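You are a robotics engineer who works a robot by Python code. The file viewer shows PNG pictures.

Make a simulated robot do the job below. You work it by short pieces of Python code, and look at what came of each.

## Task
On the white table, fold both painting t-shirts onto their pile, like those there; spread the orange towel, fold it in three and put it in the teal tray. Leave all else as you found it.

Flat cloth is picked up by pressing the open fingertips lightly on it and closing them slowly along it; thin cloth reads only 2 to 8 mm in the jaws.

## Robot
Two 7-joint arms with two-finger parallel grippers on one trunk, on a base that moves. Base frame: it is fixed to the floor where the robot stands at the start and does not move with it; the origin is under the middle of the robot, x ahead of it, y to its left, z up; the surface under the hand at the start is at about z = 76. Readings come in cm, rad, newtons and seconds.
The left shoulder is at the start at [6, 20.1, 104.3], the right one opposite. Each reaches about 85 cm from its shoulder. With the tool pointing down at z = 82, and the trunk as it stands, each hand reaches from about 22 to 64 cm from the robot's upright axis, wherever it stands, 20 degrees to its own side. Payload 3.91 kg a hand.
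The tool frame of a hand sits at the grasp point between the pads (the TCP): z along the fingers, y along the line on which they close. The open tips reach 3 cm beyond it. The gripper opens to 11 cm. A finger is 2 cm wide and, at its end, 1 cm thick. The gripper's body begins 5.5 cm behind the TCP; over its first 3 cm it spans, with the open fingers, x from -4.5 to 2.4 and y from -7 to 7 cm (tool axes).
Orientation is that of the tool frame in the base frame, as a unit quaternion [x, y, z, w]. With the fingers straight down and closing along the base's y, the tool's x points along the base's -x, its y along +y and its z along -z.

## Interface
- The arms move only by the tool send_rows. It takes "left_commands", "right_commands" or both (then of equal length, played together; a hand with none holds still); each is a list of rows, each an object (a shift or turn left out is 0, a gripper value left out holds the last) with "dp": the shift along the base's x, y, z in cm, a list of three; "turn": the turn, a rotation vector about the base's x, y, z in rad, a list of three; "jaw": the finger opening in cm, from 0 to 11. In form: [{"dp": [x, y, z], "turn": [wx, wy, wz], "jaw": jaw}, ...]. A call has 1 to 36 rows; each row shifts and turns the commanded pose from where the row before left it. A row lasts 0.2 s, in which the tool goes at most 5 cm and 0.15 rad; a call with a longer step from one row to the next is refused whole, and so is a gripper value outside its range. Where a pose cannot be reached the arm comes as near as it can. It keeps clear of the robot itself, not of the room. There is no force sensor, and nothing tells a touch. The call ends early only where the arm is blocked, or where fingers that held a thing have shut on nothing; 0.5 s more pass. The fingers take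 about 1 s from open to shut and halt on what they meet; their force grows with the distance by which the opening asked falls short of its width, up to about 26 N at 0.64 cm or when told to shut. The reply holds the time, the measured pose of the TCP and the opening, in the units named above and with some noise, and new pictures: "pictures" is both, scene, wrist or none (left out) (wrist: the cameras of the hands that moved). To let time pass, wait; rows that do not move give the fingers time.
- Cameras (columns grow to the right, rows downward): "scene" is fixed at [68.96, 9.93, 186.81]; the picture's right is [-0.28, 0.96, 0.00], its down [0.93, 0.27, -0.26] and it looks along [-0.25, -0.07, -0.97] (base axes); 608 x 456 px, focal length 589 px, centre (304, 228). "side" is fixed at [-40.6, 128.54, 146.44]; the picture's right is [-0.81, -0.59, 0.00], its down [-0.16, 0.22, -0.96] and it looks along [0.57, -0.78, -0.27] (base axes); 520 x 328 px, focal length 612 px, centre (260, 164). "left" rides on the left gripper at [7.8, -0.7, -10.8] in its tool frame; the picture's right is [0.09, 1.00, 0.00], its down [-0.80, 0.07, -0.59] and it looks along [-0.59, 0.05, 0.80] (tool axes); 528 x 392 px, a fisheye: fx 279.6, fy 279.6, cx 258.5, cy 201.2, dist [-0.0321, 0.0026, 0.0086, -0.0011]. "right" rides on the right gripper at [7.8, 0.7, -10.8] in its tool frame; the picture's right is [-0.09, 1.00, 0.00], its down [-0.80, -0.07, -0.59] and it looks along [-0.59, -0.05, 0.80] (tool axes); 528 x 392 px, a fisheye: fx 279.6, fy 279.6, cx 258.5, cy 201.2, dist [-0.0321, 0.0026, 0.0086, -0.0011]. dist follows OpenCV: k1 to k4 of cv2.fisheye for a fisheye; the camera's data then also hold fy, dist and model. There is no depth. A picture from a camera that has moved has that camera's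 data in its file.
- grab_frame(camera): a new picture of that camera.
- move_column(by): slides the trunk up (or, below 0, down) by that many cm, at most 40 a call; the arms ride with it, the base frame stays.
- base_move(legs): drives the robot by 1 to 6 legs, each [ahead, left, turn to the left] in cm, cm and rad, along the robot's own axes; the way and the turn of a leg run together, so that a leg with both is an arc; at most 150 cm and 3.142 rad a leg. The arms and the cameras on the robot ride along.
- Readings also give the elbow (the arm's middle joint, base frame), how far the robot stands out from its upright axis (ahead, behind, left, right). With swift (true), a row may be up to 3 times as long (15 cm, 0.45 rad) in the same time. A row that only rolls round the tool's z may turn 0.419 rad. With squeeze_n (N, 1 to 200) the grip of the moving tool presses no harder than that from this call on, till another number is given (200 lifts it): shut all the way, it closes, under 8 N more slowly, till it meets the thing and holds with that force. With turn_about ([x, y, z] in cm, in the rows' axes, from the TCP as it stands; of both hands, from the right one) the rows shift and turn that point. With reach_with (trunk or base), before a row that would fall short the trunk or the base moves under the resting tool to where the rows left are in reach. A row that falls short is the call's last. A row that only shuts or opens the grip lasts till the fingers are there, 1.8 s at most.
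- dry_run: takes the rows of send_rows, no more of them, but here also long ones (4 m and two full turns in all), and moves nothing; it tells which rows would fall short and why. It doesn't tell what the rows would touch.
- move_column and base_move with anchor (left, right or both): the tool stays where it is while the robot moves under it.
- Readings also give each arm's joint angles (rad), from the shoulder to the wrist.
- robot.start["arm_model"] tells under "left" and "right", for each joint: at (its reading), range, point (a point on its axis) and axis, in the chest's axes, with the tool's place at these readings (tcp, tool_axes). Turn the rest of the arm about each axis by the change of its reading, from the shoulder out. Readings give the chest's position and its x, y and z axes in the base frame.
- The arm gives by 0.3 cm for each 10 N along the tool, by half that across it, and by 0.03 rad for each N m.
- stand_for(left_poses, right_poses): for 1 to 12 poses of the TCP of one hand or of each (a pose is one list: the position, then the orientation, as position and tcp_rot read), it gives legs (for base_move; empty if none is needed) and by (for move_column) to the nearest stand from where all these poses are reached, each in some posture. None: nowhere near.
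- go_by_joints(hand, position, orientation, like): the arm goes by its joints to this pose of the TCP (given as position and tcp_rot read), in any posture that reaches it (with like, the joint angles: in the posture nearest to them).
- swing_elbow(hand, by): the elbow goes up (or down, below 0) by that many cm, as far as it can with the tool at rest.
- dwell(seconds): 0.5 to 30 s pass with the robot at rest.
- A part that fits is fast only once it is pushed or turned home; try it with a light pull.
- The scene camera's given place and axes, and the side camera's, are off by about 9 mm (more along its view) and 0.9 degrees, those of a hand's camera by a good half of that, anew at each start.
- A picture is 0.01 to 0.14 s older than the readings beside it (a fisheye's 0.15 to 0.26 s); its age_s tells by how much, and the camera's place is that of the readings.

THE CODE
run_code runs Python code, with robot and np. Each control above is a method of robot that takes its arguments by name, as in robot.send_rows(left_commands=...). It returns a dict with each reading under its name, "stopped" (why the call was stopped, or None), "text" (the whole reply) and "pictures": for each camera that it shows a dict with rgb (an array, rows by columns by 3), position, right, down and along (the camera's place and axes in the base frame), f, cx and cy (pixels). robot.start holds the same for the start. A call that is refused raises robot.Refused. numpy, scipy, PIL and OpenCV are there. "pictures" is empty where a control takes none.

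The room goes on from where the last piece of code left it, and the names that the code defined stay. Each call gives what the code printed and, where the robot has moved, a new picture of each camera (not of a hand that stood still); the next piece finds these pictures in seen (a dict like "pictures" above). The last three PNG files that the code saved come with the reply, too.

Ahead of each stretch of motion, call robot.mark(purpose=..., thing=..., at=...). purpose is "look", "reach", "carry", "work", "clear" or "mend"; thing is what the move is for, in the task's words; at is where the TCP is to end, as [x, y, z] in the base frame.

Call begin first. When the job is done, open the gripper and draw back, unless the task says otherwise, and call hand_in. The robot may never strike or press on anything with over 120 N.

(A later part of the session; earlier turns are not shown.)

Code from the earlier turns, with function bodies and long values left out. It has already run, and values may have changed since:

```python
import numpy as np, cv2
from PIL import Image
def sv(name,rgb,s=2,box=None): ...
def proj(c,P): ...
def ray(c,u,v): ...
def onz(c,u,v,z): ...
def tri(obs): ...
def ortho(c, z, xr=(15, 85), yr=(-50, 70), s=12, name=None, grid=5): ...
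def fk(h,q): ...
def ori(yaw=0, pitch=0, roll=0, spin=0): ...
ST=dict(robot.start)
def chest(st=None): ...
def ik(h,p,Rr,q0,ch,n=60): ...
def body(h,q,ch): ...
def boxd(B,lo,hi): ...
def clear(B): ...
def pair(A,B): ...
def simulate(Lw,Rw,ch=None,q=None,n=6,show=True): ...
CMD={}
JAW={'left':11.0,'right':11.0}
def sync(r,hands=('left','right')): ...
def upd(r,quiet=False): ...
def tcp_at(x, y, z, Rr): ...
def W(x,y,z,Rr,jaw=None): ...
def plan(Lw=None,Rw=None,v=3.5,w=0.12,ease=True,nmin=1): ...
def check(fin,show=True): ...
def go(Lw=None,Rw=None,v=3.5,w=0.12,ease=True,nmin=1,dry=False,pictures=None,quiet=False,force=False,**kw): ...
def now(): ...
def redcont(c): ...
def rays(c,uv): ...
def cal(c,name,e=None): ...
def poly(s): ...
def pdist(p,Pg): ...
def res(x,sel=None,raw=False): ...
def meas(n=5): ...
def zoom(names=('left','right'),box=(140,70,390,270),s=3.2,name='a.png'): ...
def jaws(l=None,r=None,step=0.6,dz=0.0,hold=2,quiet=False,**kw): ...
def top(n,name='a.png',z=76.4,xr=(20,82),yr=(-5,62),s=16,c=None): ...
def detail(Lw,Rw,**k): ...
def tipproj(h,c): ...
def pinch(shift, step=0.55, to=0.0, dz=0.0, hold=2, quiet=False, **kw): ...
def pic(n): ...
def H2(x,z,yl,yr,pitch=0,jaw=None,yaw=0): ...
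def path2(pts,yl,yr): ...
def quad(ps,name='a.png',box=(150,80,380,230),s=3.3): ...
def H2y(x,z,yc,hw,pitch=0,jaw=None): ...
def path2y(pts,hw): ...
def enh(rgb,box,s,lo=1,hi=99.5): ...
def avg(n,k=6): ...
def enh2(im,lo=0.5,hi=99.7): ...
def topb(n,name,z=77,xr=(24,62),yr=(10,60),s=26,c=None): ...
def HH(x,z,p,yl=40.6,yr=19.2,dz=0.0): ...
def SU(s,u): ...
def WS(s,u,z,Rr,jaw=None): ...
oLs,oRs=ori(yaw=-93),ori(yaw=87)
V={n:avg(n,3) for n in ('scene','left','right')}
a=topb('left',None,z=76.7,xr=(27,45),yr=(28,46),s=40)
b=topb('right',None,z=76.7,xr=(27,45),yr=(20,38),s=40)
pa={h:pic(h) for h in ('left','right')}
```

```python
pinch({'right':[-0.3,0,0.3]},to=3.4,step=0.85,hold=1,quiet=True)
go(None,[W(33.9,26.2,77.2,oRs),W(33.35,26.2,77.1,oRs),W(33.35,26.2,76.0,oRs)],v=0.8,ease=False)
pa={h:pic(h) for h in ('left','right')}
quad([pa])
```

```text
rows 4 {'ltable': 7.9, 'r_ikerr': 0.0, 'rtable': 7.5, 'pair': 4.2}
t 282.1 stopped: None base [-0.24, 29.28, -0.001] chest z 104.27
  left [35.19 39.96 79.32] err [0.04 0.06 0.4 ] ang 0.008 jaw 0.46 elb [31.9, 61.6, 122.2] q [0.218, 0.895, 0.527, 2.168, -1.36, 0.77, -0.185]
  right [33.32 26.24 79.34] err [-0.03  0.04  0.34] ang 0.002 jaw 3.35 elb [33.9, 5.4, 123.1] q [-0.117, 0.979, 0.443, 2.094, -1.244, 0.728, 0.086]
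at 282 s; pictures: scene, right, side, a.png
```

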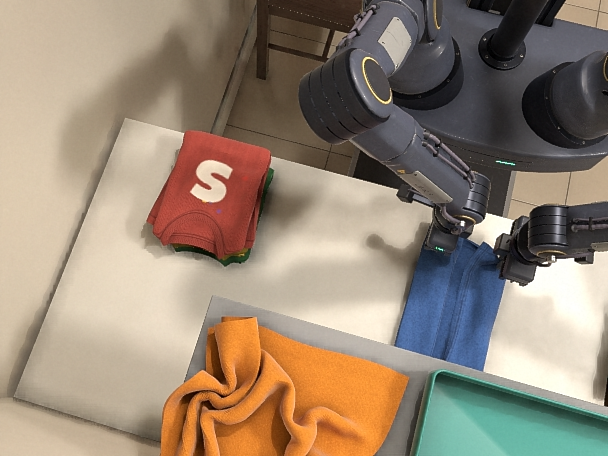

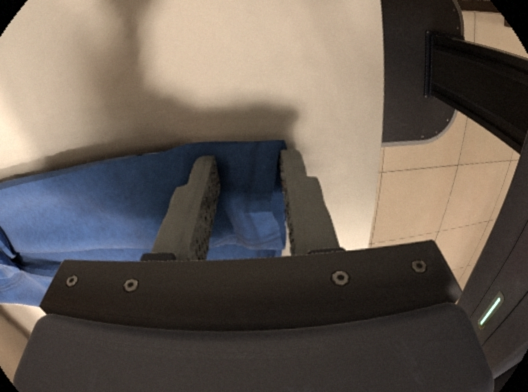

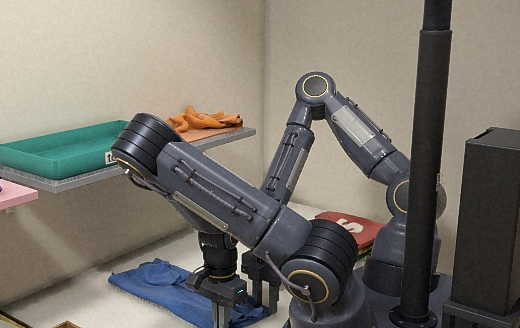

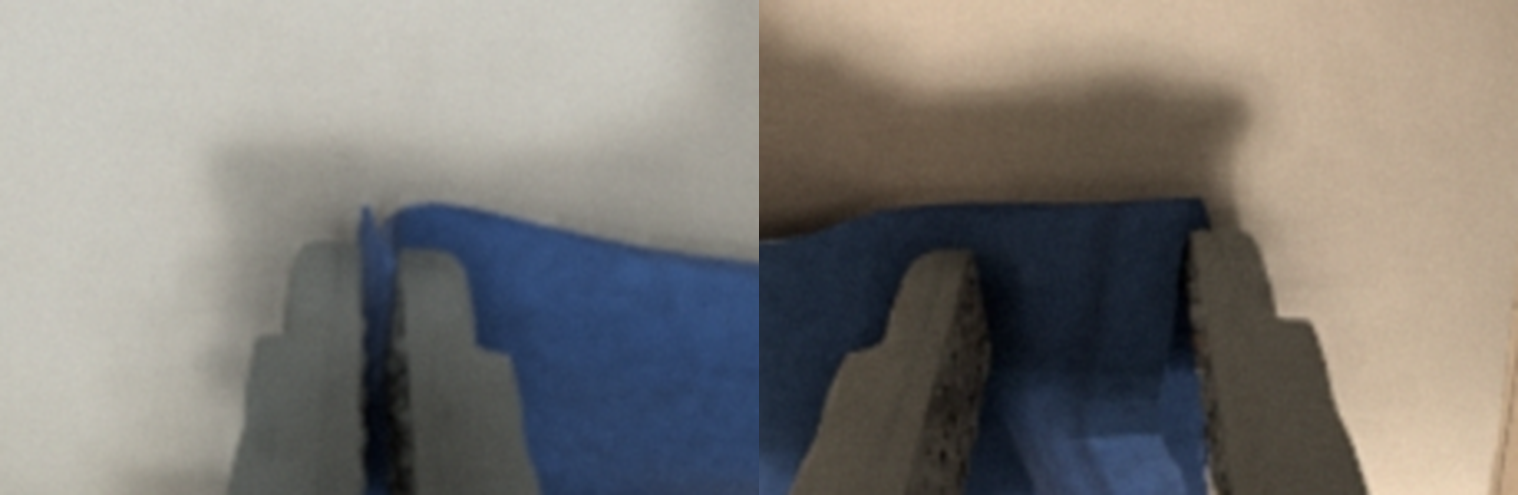

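```python
pinch({'right':[1.0,0,0]},step=0.5)
quad([{h:pic(h) for h in ('left','right')}])
```

```text
t 284.8 stopped: None base [-0.24, 29.28, -0.001] chest z 104.25
  left [35.19 39.96 79.31] err [0.04 0.06 0.39] ang 0.008 jaw 0.46 elb [31.9, 61.6, 122.2] q [0.218, 0.895, 0.529, 2.166, -1.358, 0.77, -0.187]
  right [34.22 26.3  79.34] err [-0.13  0.1   0.34] ang 0.004 jaw 0.46 elb [34.0, 5.2, 123.0] q [-0.108, 0.981, 0.443, 2.07, -1.232, 0.733, 0.052]
at 285 s; pictures: scene, right, side, a.png
```

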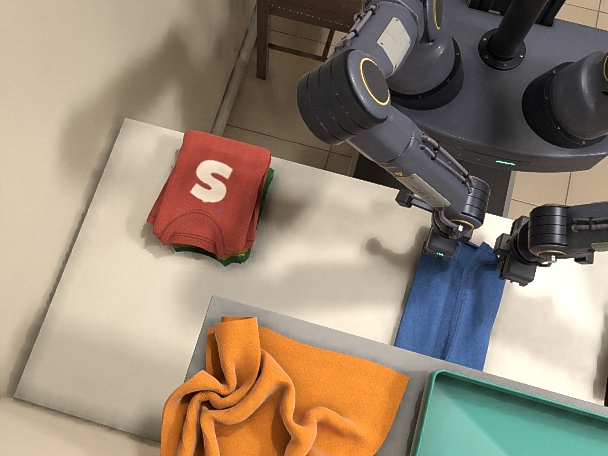

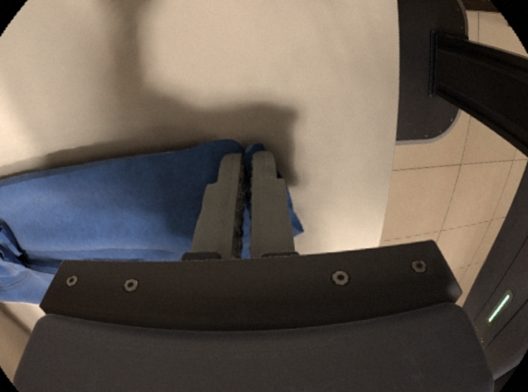

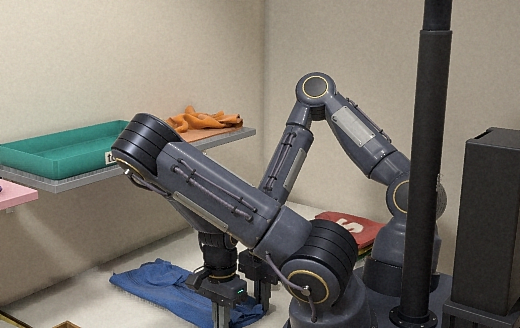

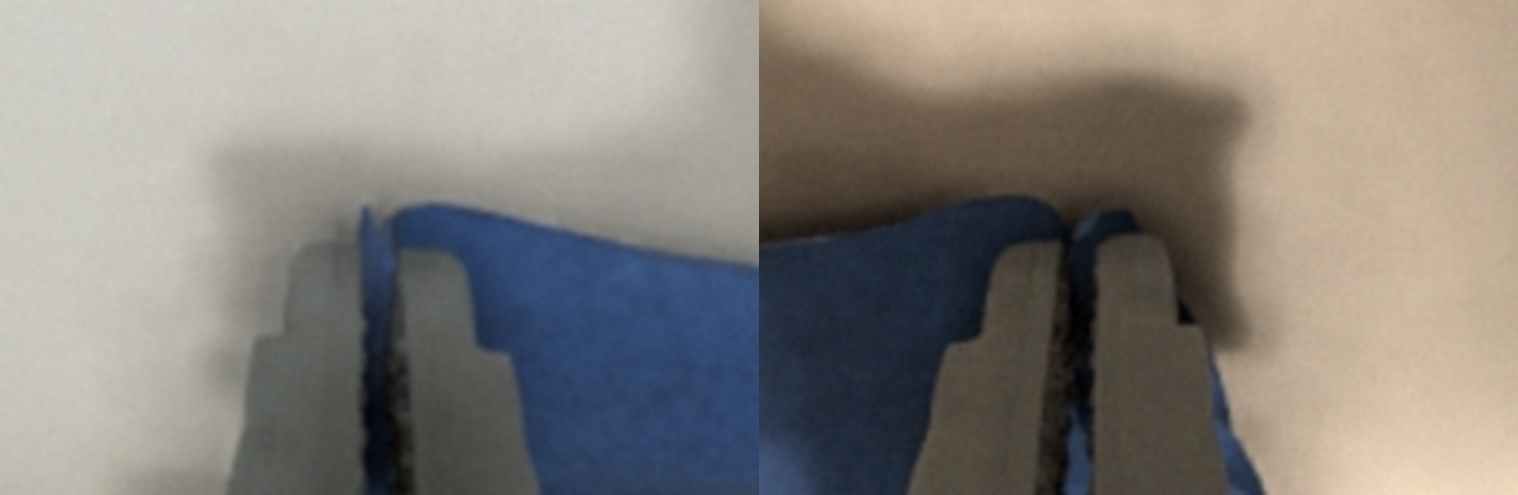

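```python
hw=6.85
def P3(x,z,yc,pitch=0,yaw=0,jaw=None,hw=6.85):
    a=np.radians(yaw); d=np.array([-np.sin(a),np.cos(a)])*hw
    return W(x+d[0],yc+d[1],z,ori(spin=-90,pitch=pitch,yaw=yaw),jaw),W(x-d[0],yc-d[1],z,ori(spin=90,pitch=pitch,yaw=yaw),jaw)
def path3(pts,**k):
    a=[P3(*p,**k) for p in pts]; return [x[0] for x in a],[x[1] for x in a]
Lw,Rw=path3([(32.5,80,32.8,0,-3),(28.5,88,32,0,-2),(27,94.5,31.5,0,-2)])
robot.mark(purpose='work',thing='blue painting t-shirt: fold the hem up to the collar',at=list(tcp_at(52,24.5,79,oRs)))
go(Lw,Rw,v=2.5); now()
V={n:avg(n,3) for n in ('scene','left','right')}; C={n:cal(V[n],n) for n in V}
a=topb('left',None,xr=(30,65),yr=(14,49),s=22,z=76.8); b=topb('right',None,xr=(30,65),yr=(14,49),s=22,z=76.8)
Image.fromarray(np.hstack([a,b])).save('a.png')
```

```text
rows 10 {'l_ikerr': 0.0, 'ltable': 8.3, 'r_ikerr': 0.0, 'rtable': 8.3, 'pair': 4.1}
t 287.9 stopped: None base [-0.23, 29.28, -0.001] chest z 104.24
  left [27.22 38.44 97.5 ] err [-0.02  0.09  0.  ] ang 0.005 jaw 0.46 elb [15.9, 63.1, 133.4] q [0.311, 0.309, 1.042, 2.276, -0.606, 1.059, -0.463]
  right [26.73 24.66 97.4 ] err [-0.03  0.01 -0.1 ] ang 0.002 jaw 0.41 elb [19.9, -1.7, 133.3] q [-0.005, 0.421, 0.892, 2.21, -0.632, 1.056, -0.215]
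{'left': {'shelf': np.float64(24.8), 'table': np.float64(23.0), 'wall': np.float64(75.4)}, 'right': {'shelf': np.float64(25.3), 'table': np.float64(23.0), 'wall': np.float64(34.9)}} pair 4.1
at 288 s; pictures: scene, right, left, side, a.png
```

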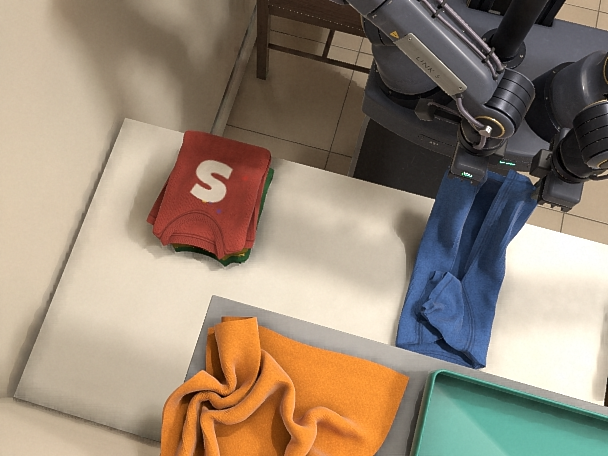

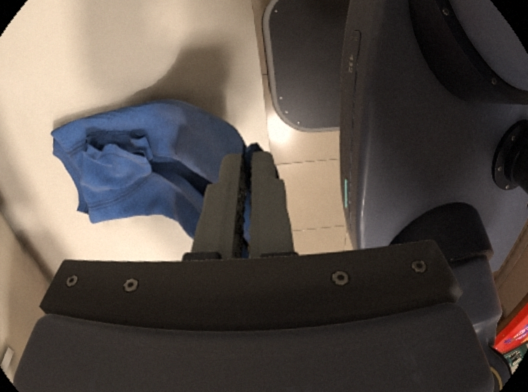

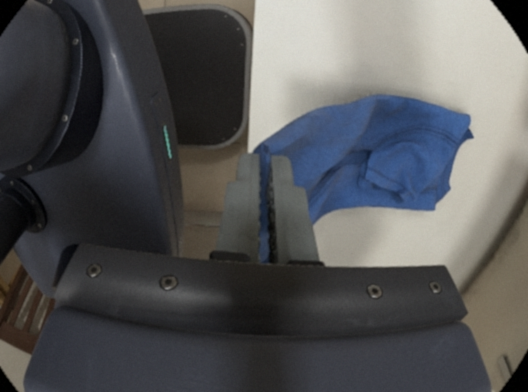

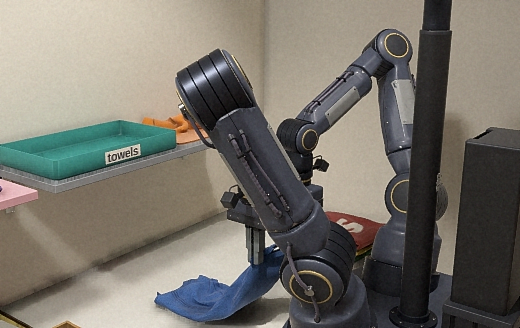

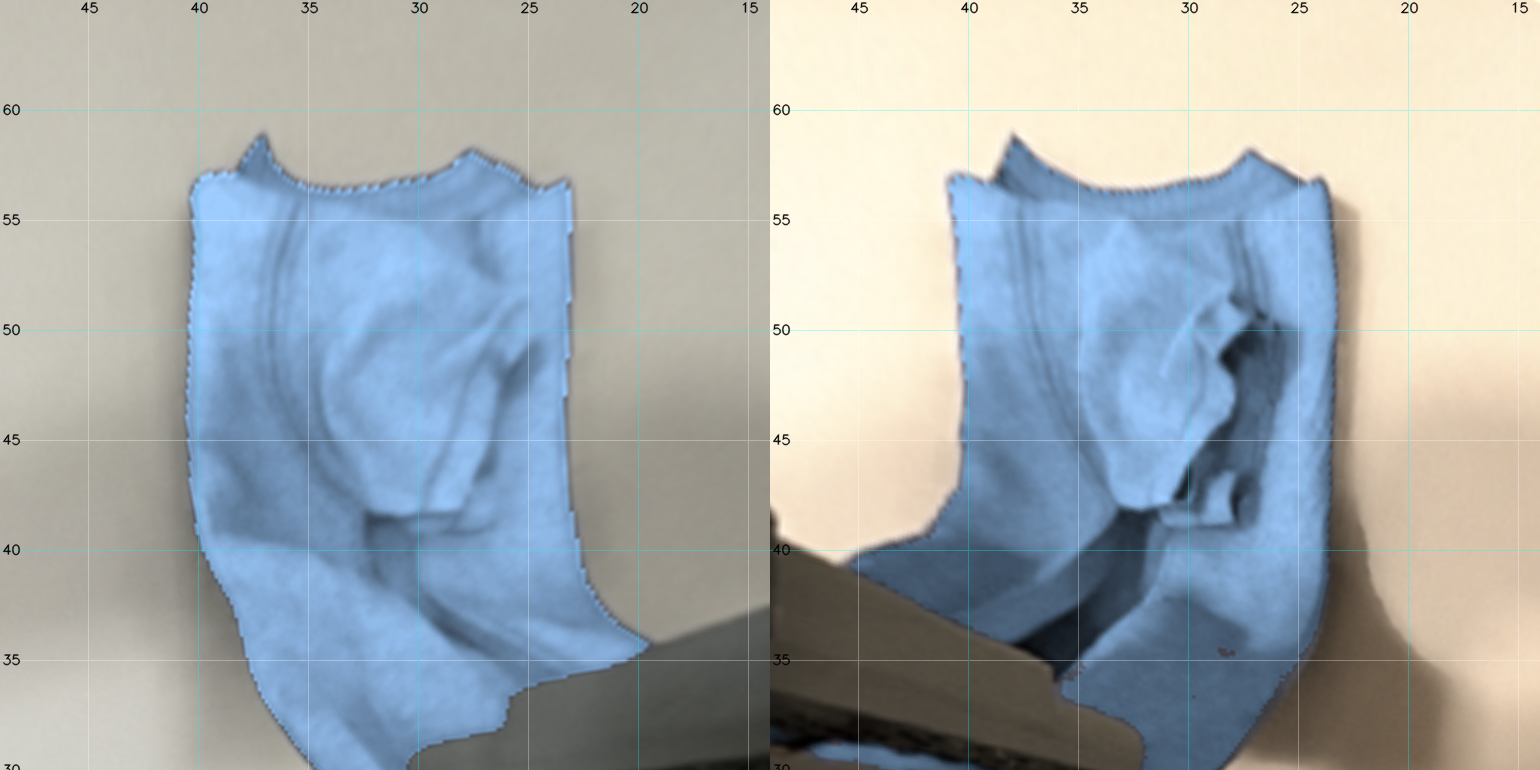

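```python
Lw,Rw=path3([(34,93.3,31.6,0,-1),(43,90.3,31.75,0,0),(50,84.2,31.75,0,0),(53.0,79.0,31.75,0,0)])
go(Lw,Rw,v=2.5); now()
V={n:avg(n,2) for n in ('left','right')}; C={n:cal(V[n],n) for n in V}
a=topb('left',None,xr=(30,65),yr=(14,49),s=22,z=77.3); b=topb('right',None,xr=(30,65),yr=(14,49),s=22,z=77.3)
Image.fromarray(np.hstack([a,b])).save('a.png')
```

```text
rows 15 {'l_ikerr': 0.0, 'lshelf': 3.5, 'r_ikerr': 0.0, 'rshelf': 3.5, 'pair': 4.1}
t 291.5 stopped: None base [-0.24, 29.28, -0.001] chest z 104.25
  left [52.93 38.71 81.94] err [-0.07  0.11 -0.06] ang 0.004 jaw 0.46 elb [35.3, 60.0, 117.3] q [0.197, 1.079, 0.621, 1.492, -1.072, 1.084, -0.681]
  right [53.03 24.88 81.89] err [ 0.03 -0.02 -0.11] ang 0.005 jaw 0.41 elb [36.6, 2.8, 117.4] q [0.035, 1.131, 0.557, 1.412, -1.007, 1.077, -0.634]
{'left': {'shelf': np.float64(3.9), 'table': np.float64(10.5), 'wall': np.float64(75.9)}, 'right': {'shelf': np.float64(3.8), 'table': np.float64(10.5), 'wall': np.float64(39.5)}} pair 4.2
at 291 s; pictures: scene, right, left, side, a.png
```

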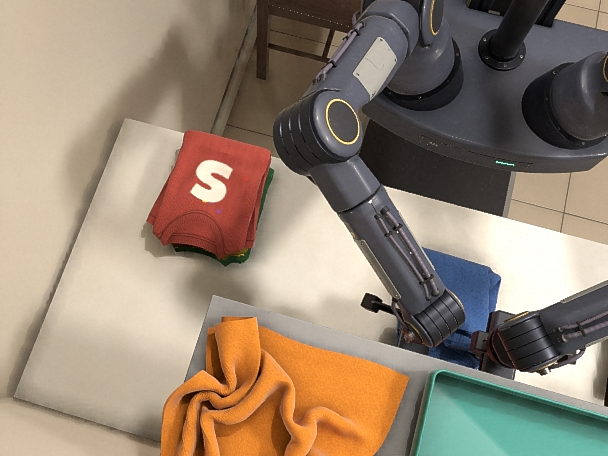

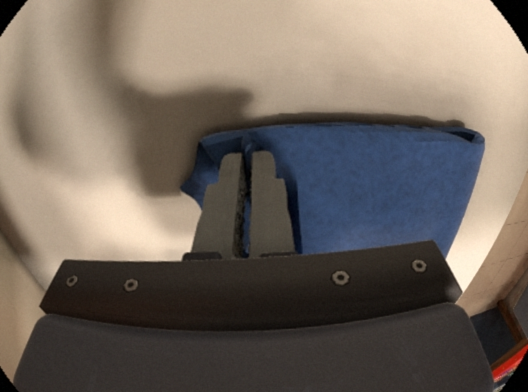

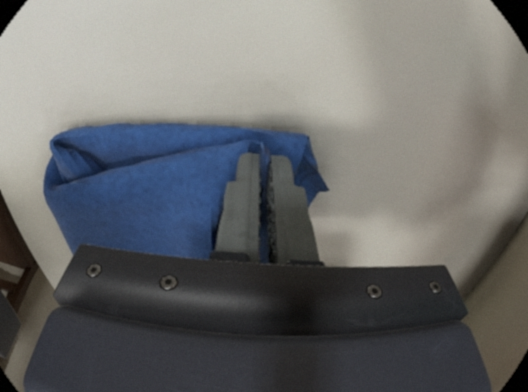

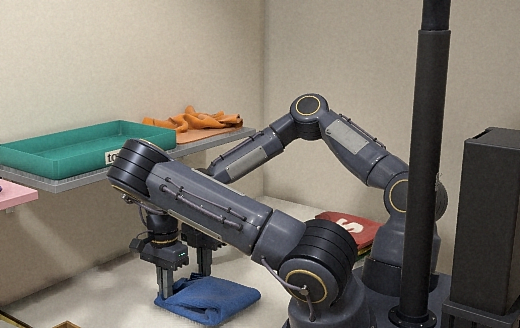

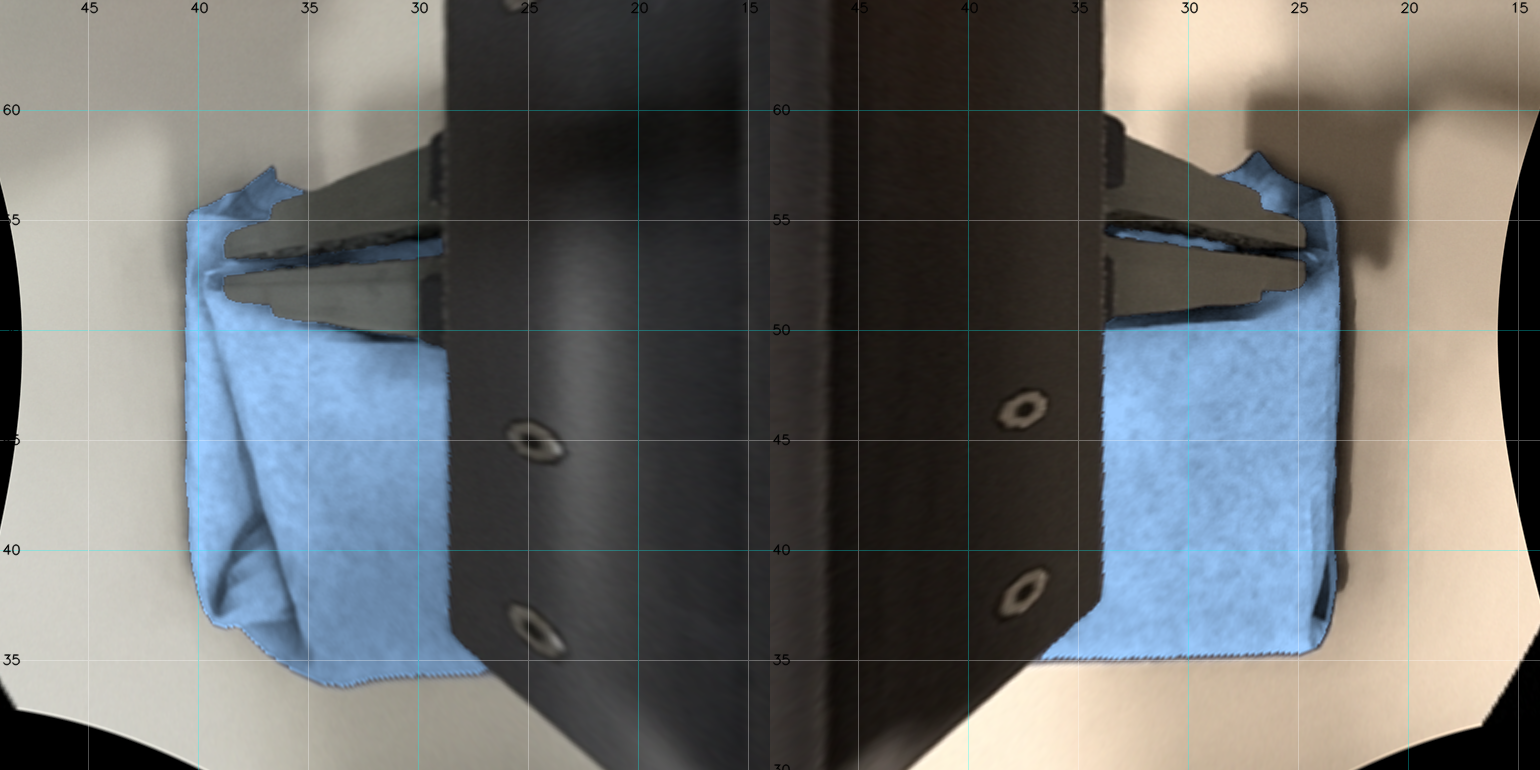

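```python
robot.mark(purpose='clear',thing='blue painting t-shirt: let go of the hem',at=list(tcp_at(44,22,88,oRs)))
jaws(2.6,2.6,step=0.9,hold=1,quiet=True)
Lw,Rw=path3([(55.7,78.5,31.75,9),(58.2,78.8,31.75,18),(57,83.5,31.75,24)])
Lw.append(W(42,42,88,ori(spin=-90,pitch=5),5)); Rw.append(W(44,20,88,ori(spin=70,pitch=5),8))
go(Lw,Rw,v=[1.3,1.5,2.5,3.2]); now()
V={n:avg(n,3) for n in ('scene','side','left','right')}; C={n:cal(V[n],n) for n in V}
sv('a.png',enh2(V['left']['rgb']),4,(130,40,430,280)); sv('c.png',enh2(V['side']['rgb']),10,(140,255,280,328))
topb('scene','b.png',z=77.5,xr=(28,58),yr=(17,47),s=30);
```

```text
rows 12 {'l_ikerr': 0.0, 'lshelf': 4.1, 'ltable': 8.8, 'r_ikerr': 0.0, 'rshelf': 4.0, 'rtable': 8.8, 'pair': 4.0}
t 296.1 stopped: None base [-0.23, 29.28, -0.001] chest z 104.3
  left [41.64 42.16 90.9 ] err [-0.1   0.16 -0.09] ang 0.005 jaw 4.83 elb [24.9, 64.3, 128.0] q [0.318, 0.625, 0.73, 2.011, -0.993, 0.96, -0.539]
  right [43.74 20.13 90.94] err [-0.07 -0.06 -0.05] ang 0.006 jaw 7.99 elb [27.4, -2.0, 128.2] q [0.091, 0.689, 0.581, 1.89, -0.923, 0.96, -0.175]
{'left': {'shelf': np.float64(13.7), 'table': np.float64(19.4), 'wall': np.float64(79.4)}, 'right': {'shelf': np.float64(11.5), 'table': np.float64(19.4), 'wall': np.float64(34.7)}} pair 10.9
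at 296 s; pictures: scene, right, left, side, a.png, c.png, b.png
```

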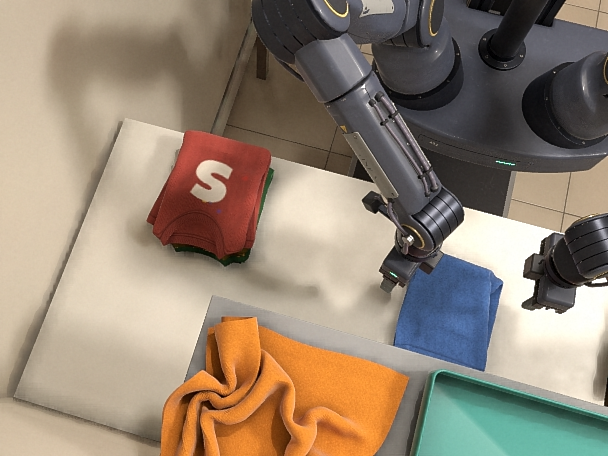

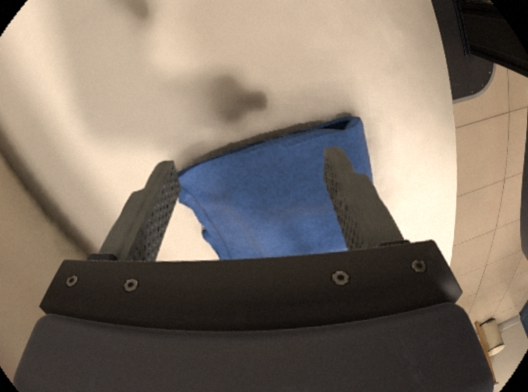

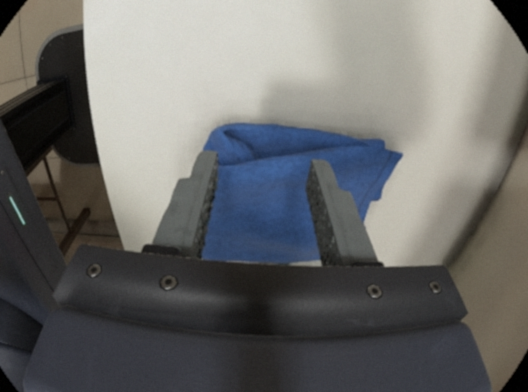

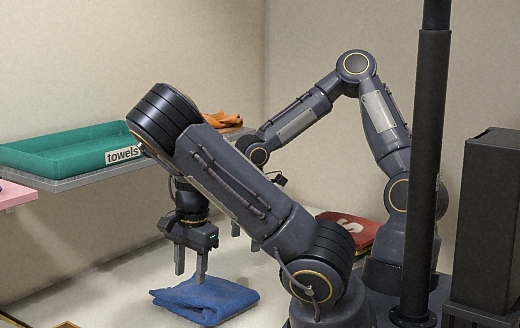

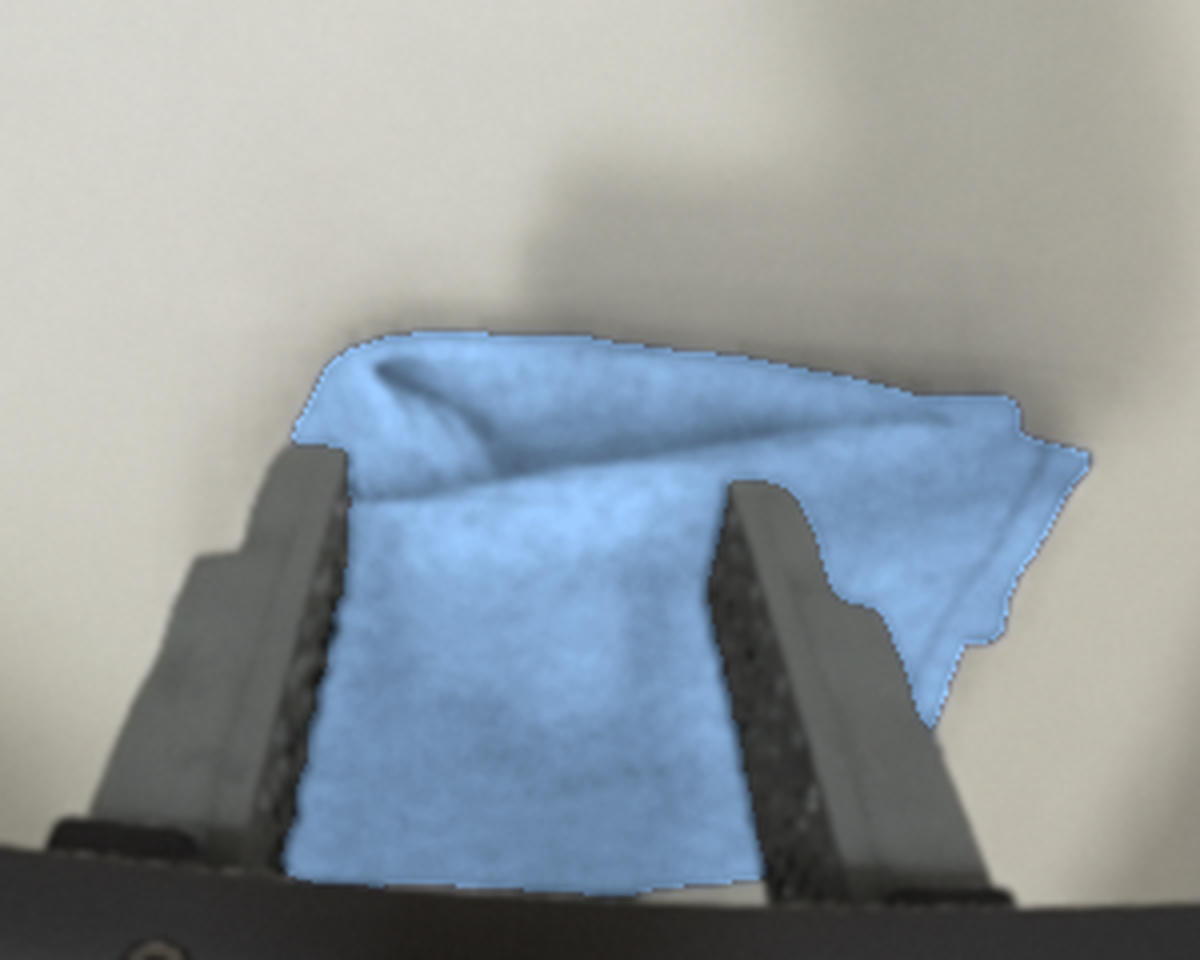

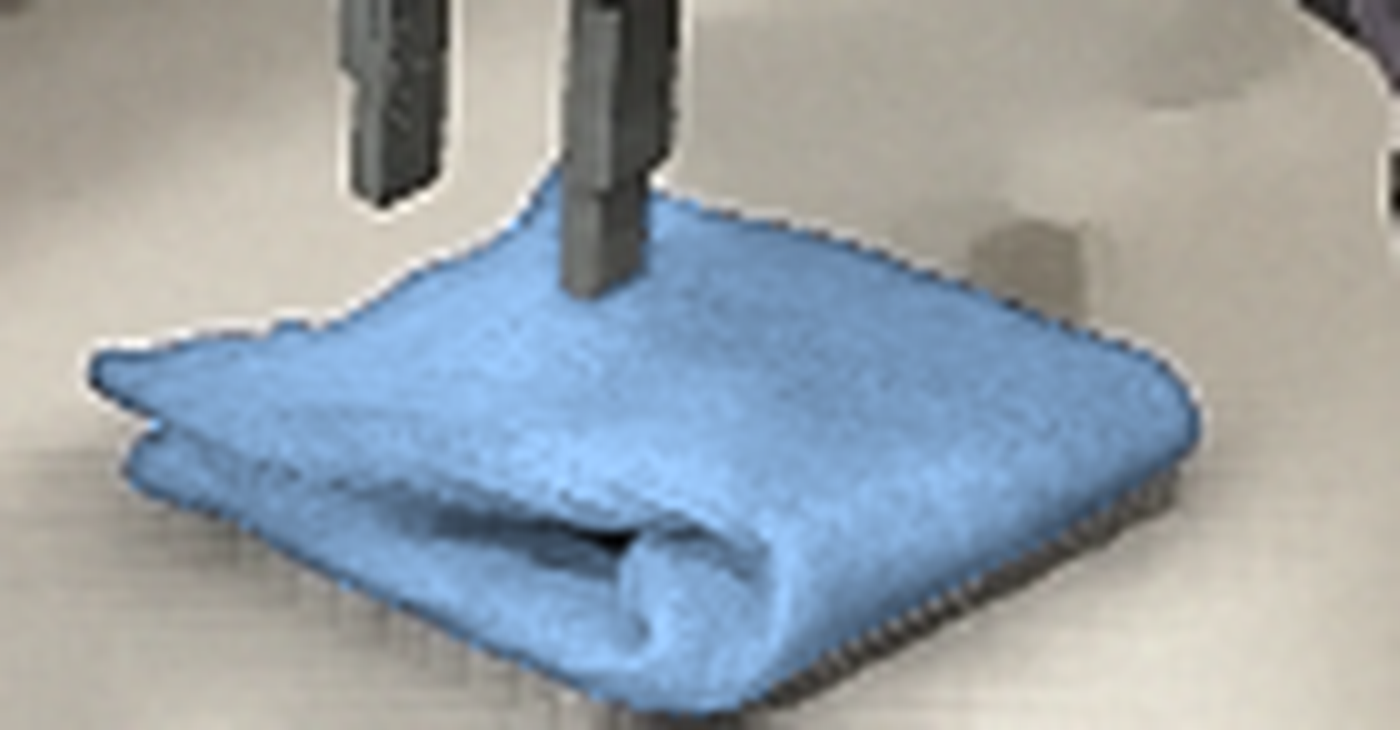

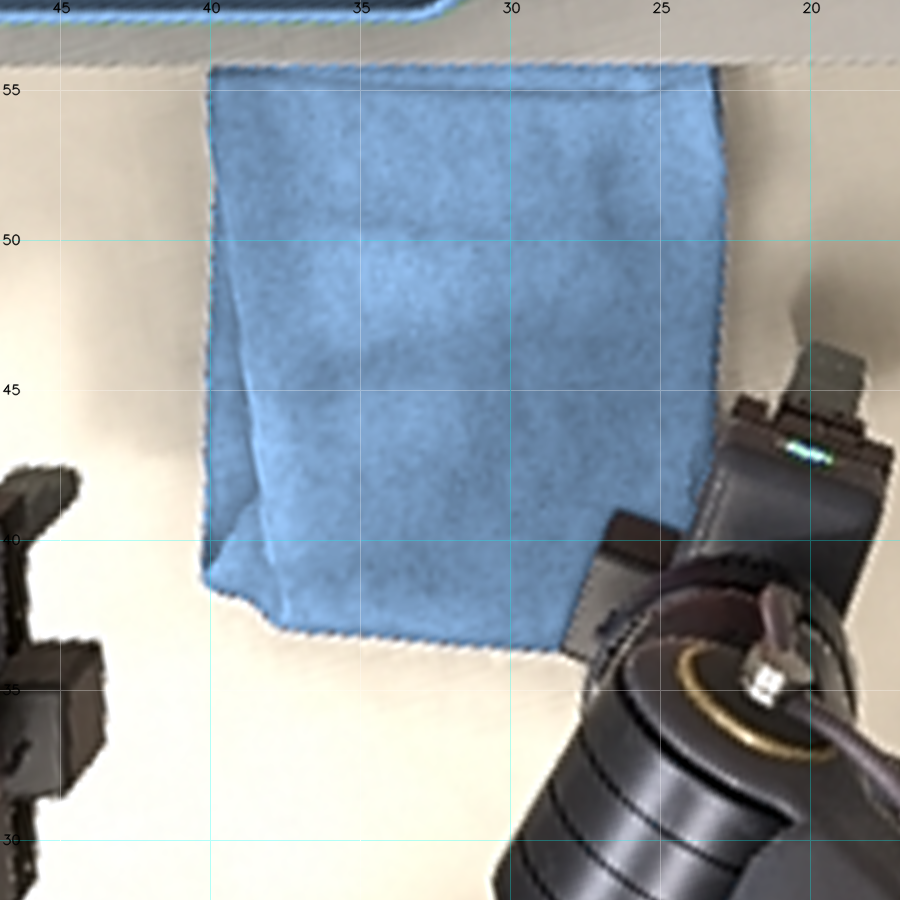

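```python
Rw=[W(45.5,29,85,ori(yaw=28),10),W(45.8,31.3,80.5,ori(yaw=0)),W(45.8,31.3,76.55,ori(yaw=0))]
Lw=[W(45,52,90,ori(yaw=-90),3.6)]*3
robot.mark(purpose='reach',thing='blue painting t-shirt: top of the folded packet',at=list(Rw[-1][0]))
go(Lw,Rw,v=[3,2.5,1.2])
robot.mark(purpose='work',thing='blue painting t-shirt: turn the packet so the collar will point away',at=list(tcp_at(41.5,17,76.5,ori(yaw=180))))
go(None,[W(44.9,28.5,CMD['right'][0][2]-3,ori(yaw=35))],w=0.11)
```

```text
rows 16 {'l_ikerr': 0.0, 'lshelf': 9.3, 'r_ikerr': 0.0, 'rshelf': 9.2, 'rtable': 8.1}
t 299.6 stopped: None base [-0.24, 29.28, -0.001] chest z 104.34
  left [44.94 52.22 92.95] err [-0.06  0.22 -0.05] ang 0.004 jaw 3.65 elb [21.8, 68.2, 127.4] q [0.569, 0.583, 0.768, 1.824, -0.852, 1.108, -0.965]
  right [45.8  31.4  79.91] err [0.   0.1  0.36] ang 0.007 jaw 9.88 elb [34.7, 11.6, 122.0] q [-0.295, 1.091, 0.246, 1.583, -0.787, 0.812, 1.075]
rows 8 {'lshelf': 9.4, 'r_ikerr': 0.0, 'rtable': 8.0}
t 301.7 stopped: None base [-0.23, 29.28, -0.001] chest z 104.19
  left [44.98 52.23 92.95] err [-0.02  0.23 -0.05] ang 0.004 jaw 3.65 elb [21.8, 68.1, 127.3] q [0.569, 0.581, 0.77, 1.822, -0.848, 1.112, -0.967]
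  right [44.97 28.71 79.94] err [0.07 0.21 0.39] ang 0.007 jaw 9.86 elb [35.1, 7.6, 121.5] q [-0.166, 1.056, 0.354, 1.674, -0.932, 0.829, 0.539]
at 302 s; pictures: scene, right, left, side
```

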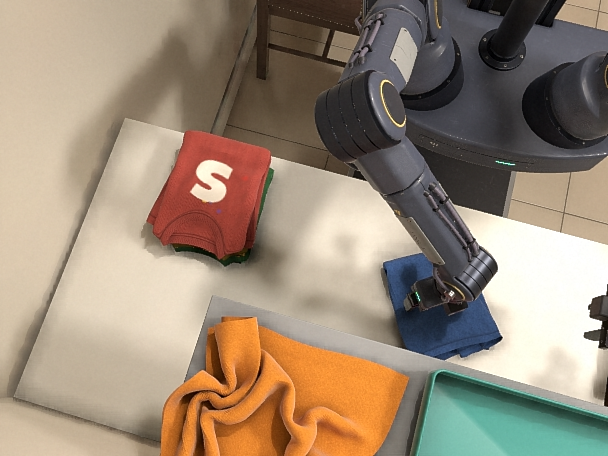

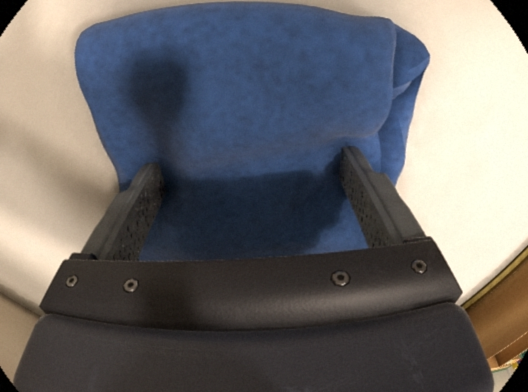

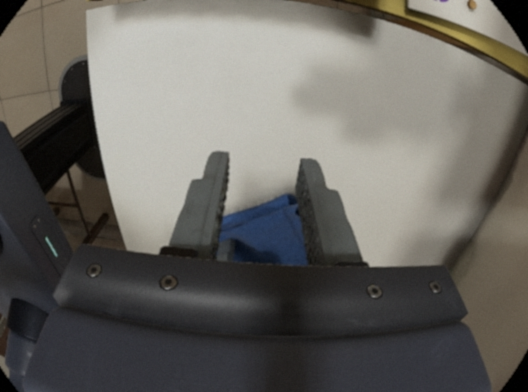

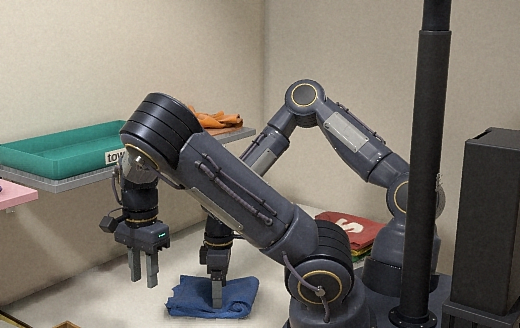

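```python
print(CMD['right'][0], JAW, ST['clock'])
robot.mark(purpose='work',thing='blue painting t-shirt: turn the packet so the collar will point away',at=list(tcp_at(41.5,17,76.68,ori(yaw=180))))
go(None,[W(43,22.5,76.68,ori(yaw=108))],w=0.13)
```

```text
[44.9  28.5  79.55] {'left': 3.6, 'right': 10.0} 301.7
rows 12 {'lshelf': 9.4, 'r_ikerr': 0.0, 'rtable': 8.1}
t 304.6 stopped: None base [-0.23, 29.28, -0.001] chest z 104.36
  left [44.98 52.22 92.95] err [-0.02  0.22 -0.05] ang 0.004 jaw 3.65 elb [21.8, 68.2, 127.4] q [0.569, 0.583, 0.768, 1.824, -0.852, 1.108, -0.965]
  right [43.1  22.6  79.95] err [0.1  0.1  0.27] ang 0.007 jaw 9.88 elb [34.5, -0.1, 120.4] q [0.099, 1.005, 0.527, 1.841, -1.152, 0.873, -0.667]
at 305 s; pictures: scene, right, side
```

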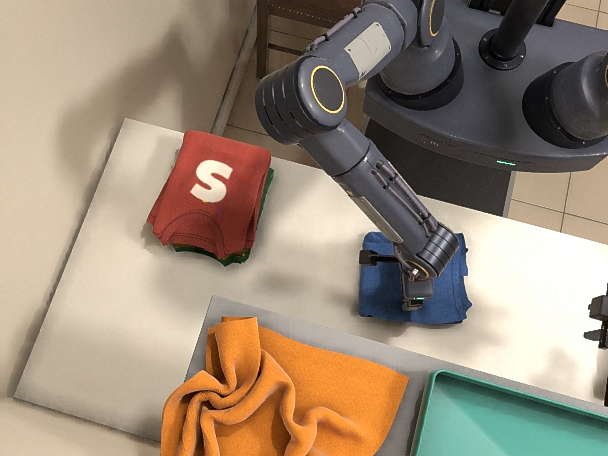

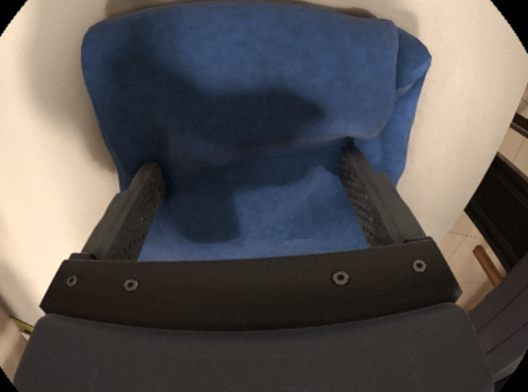

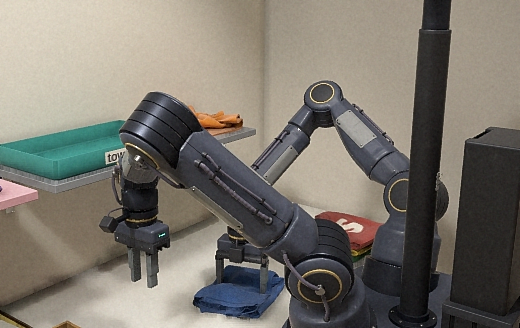

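```python
go(None,[W(41.8,17,76.68,ori(yaw=182))],w=0.13,quiet=True)
robot.mark(purpose='clear',thing='blue painting t-shirt',at=list(tcp_at(47,12,90,ori(yaw=90))))
go(None,[W(41.8,17,82,ori(yaw=182)),W(47,12,90,ori(yaw=90),3.6)],w=0.14)
robot.mark(purpose='reach',thing='blue painting t-shirt: fold edge of the packet',at=[49.2,10,80])
r=robot.base_move(legs=[[1.6,-24.0,0.002]],anchor='right')
sync(r); upd(r); now()
V={n:avg(n,3) for n in ('scene','side','left','right')}; C={n:cal(V[n],n) for n in V}
a=topb('left',None,xr=(25,58),yr=(0,33),s=24,z=77.3); b=topb('right',None,xr=(25,58),yr=(0,33),s=24,z=77.3)
Image.fromarray(np.hstack([a,b])).save('a.png')
sv('c.png',enh2(V['side']['rgb']),9,(190,235,340,328))
```

```text
rows 15 {'lshelf': 9.4, 'r_ikerr': 0.0, 'rshelf': 7.8, 'rtable': 9.8}
t 311.8 stopped: None base [-0.23, 29.28, -0.001] chest z 104.34
  left [44.96 52.17 92.92] err [-0.04  0.17 -0.08] ang 0.004 jaw 3.65 elb [21.8, 68.2, 127.4] q [0.569, 0.583, 0.768, 1.826, -0.852, 1.107, -0.963]
  right [47.03 11.95 92.88] err [ 0.03 -0.05 -0.12] ang 0.003 jaw 3.48 elb [25.6, -5.8, 127.8] q [0.281, 0.644, 0.595, 1.742, -0.792, 1.094, -0.873]
t 317.3 stopped: None base [1.49, 4.37, 0.003] chest z 104.26
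  left [46.49 28.02 92.91] err [0. 0. 0.] ang 0.000 jaw 3.65 elb [23.3, 43.9, 127.4] q [0.569, 0.581, 0.768, 1.826, -0.85, 1.108, -0.965]
  right [46.98 11.74 92.89] err [0. 0. 0.] ang 0.000 jaw 3.48 elb [34.6, -14.7, 124.7] q [-0.279, 0.976, 0.572, 1.457, -0.801, 1.206, -0.433]
{'left': {'shelf': np.float64(8.3), 'table': np.float64(21.5), 'wall': np.float64(61.6)}, 'right': {'shelf': np.float64(7.9), 'table': np.float64(21.5), 'wall': np.float64(21.3)}} pair 6.7
at 317 s; pictures: scene, right, left, side, a.png, c.png
```

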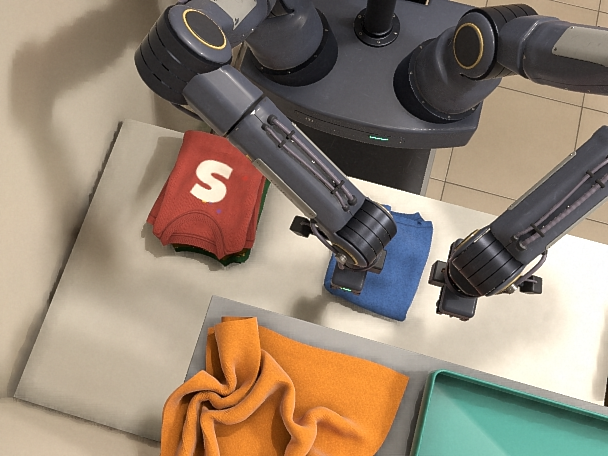

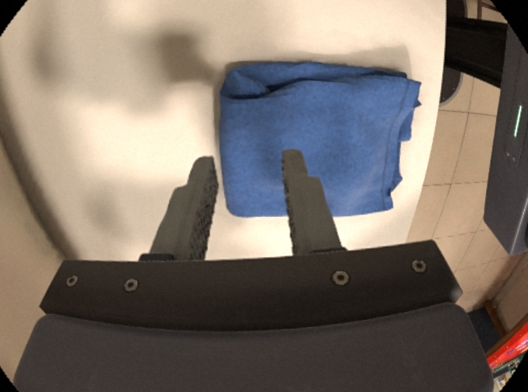

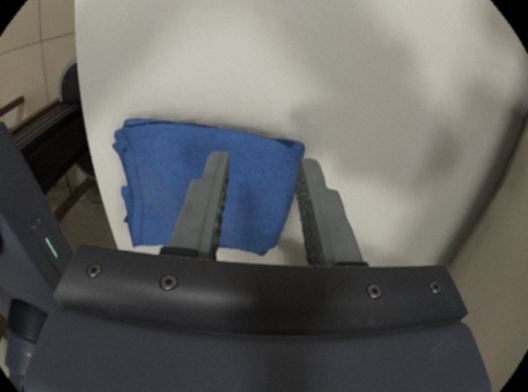

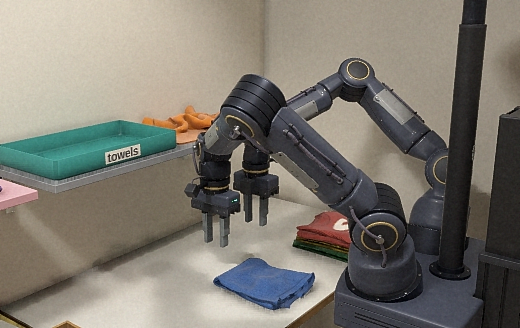

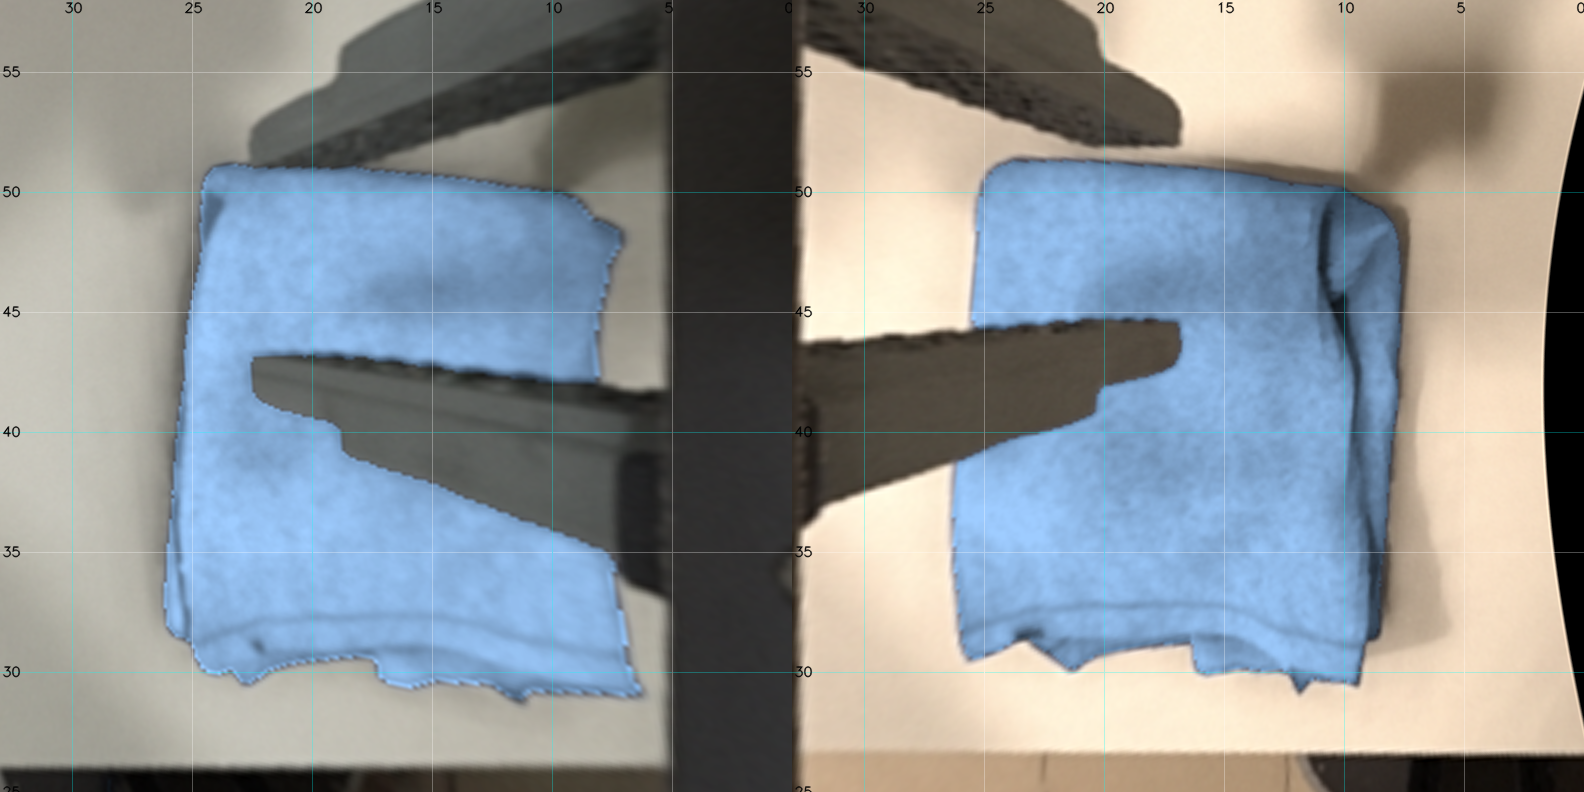

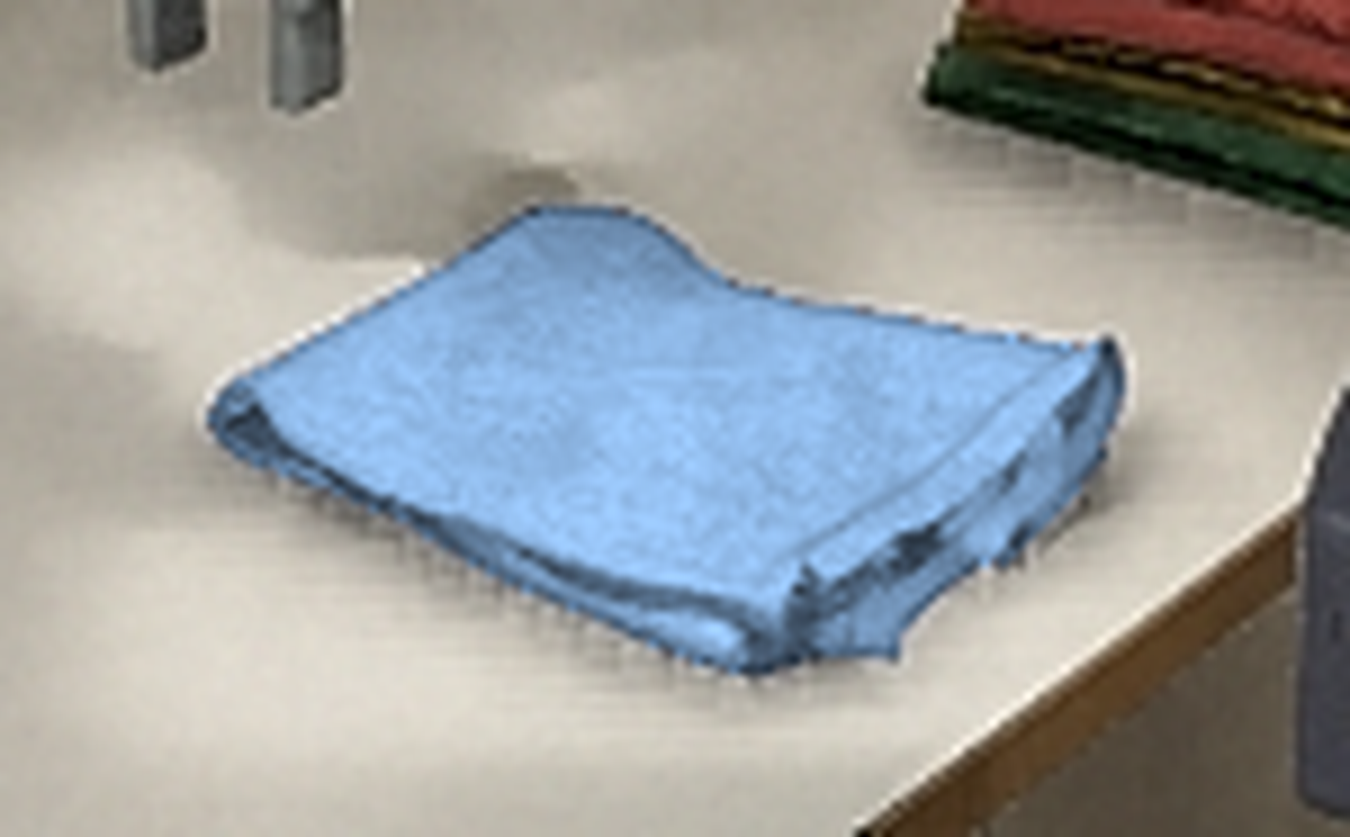

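```python
import inspect
C={n:avg(n,4) for n in ('scene','side','left','right')}
sv('a.png',C['scene']['rgb'],2)
Image.fromarray(np.hstack([np.array(Image.fromarray(C[n]['rgb']).resize((1056,784),Image.LANCZOS)) for n in ('left','right')])).save('b.png')
sv('c.png',C['side']['rgb'],2.5)
```

```text
at 317 s; pictures: a.png, c.png
```

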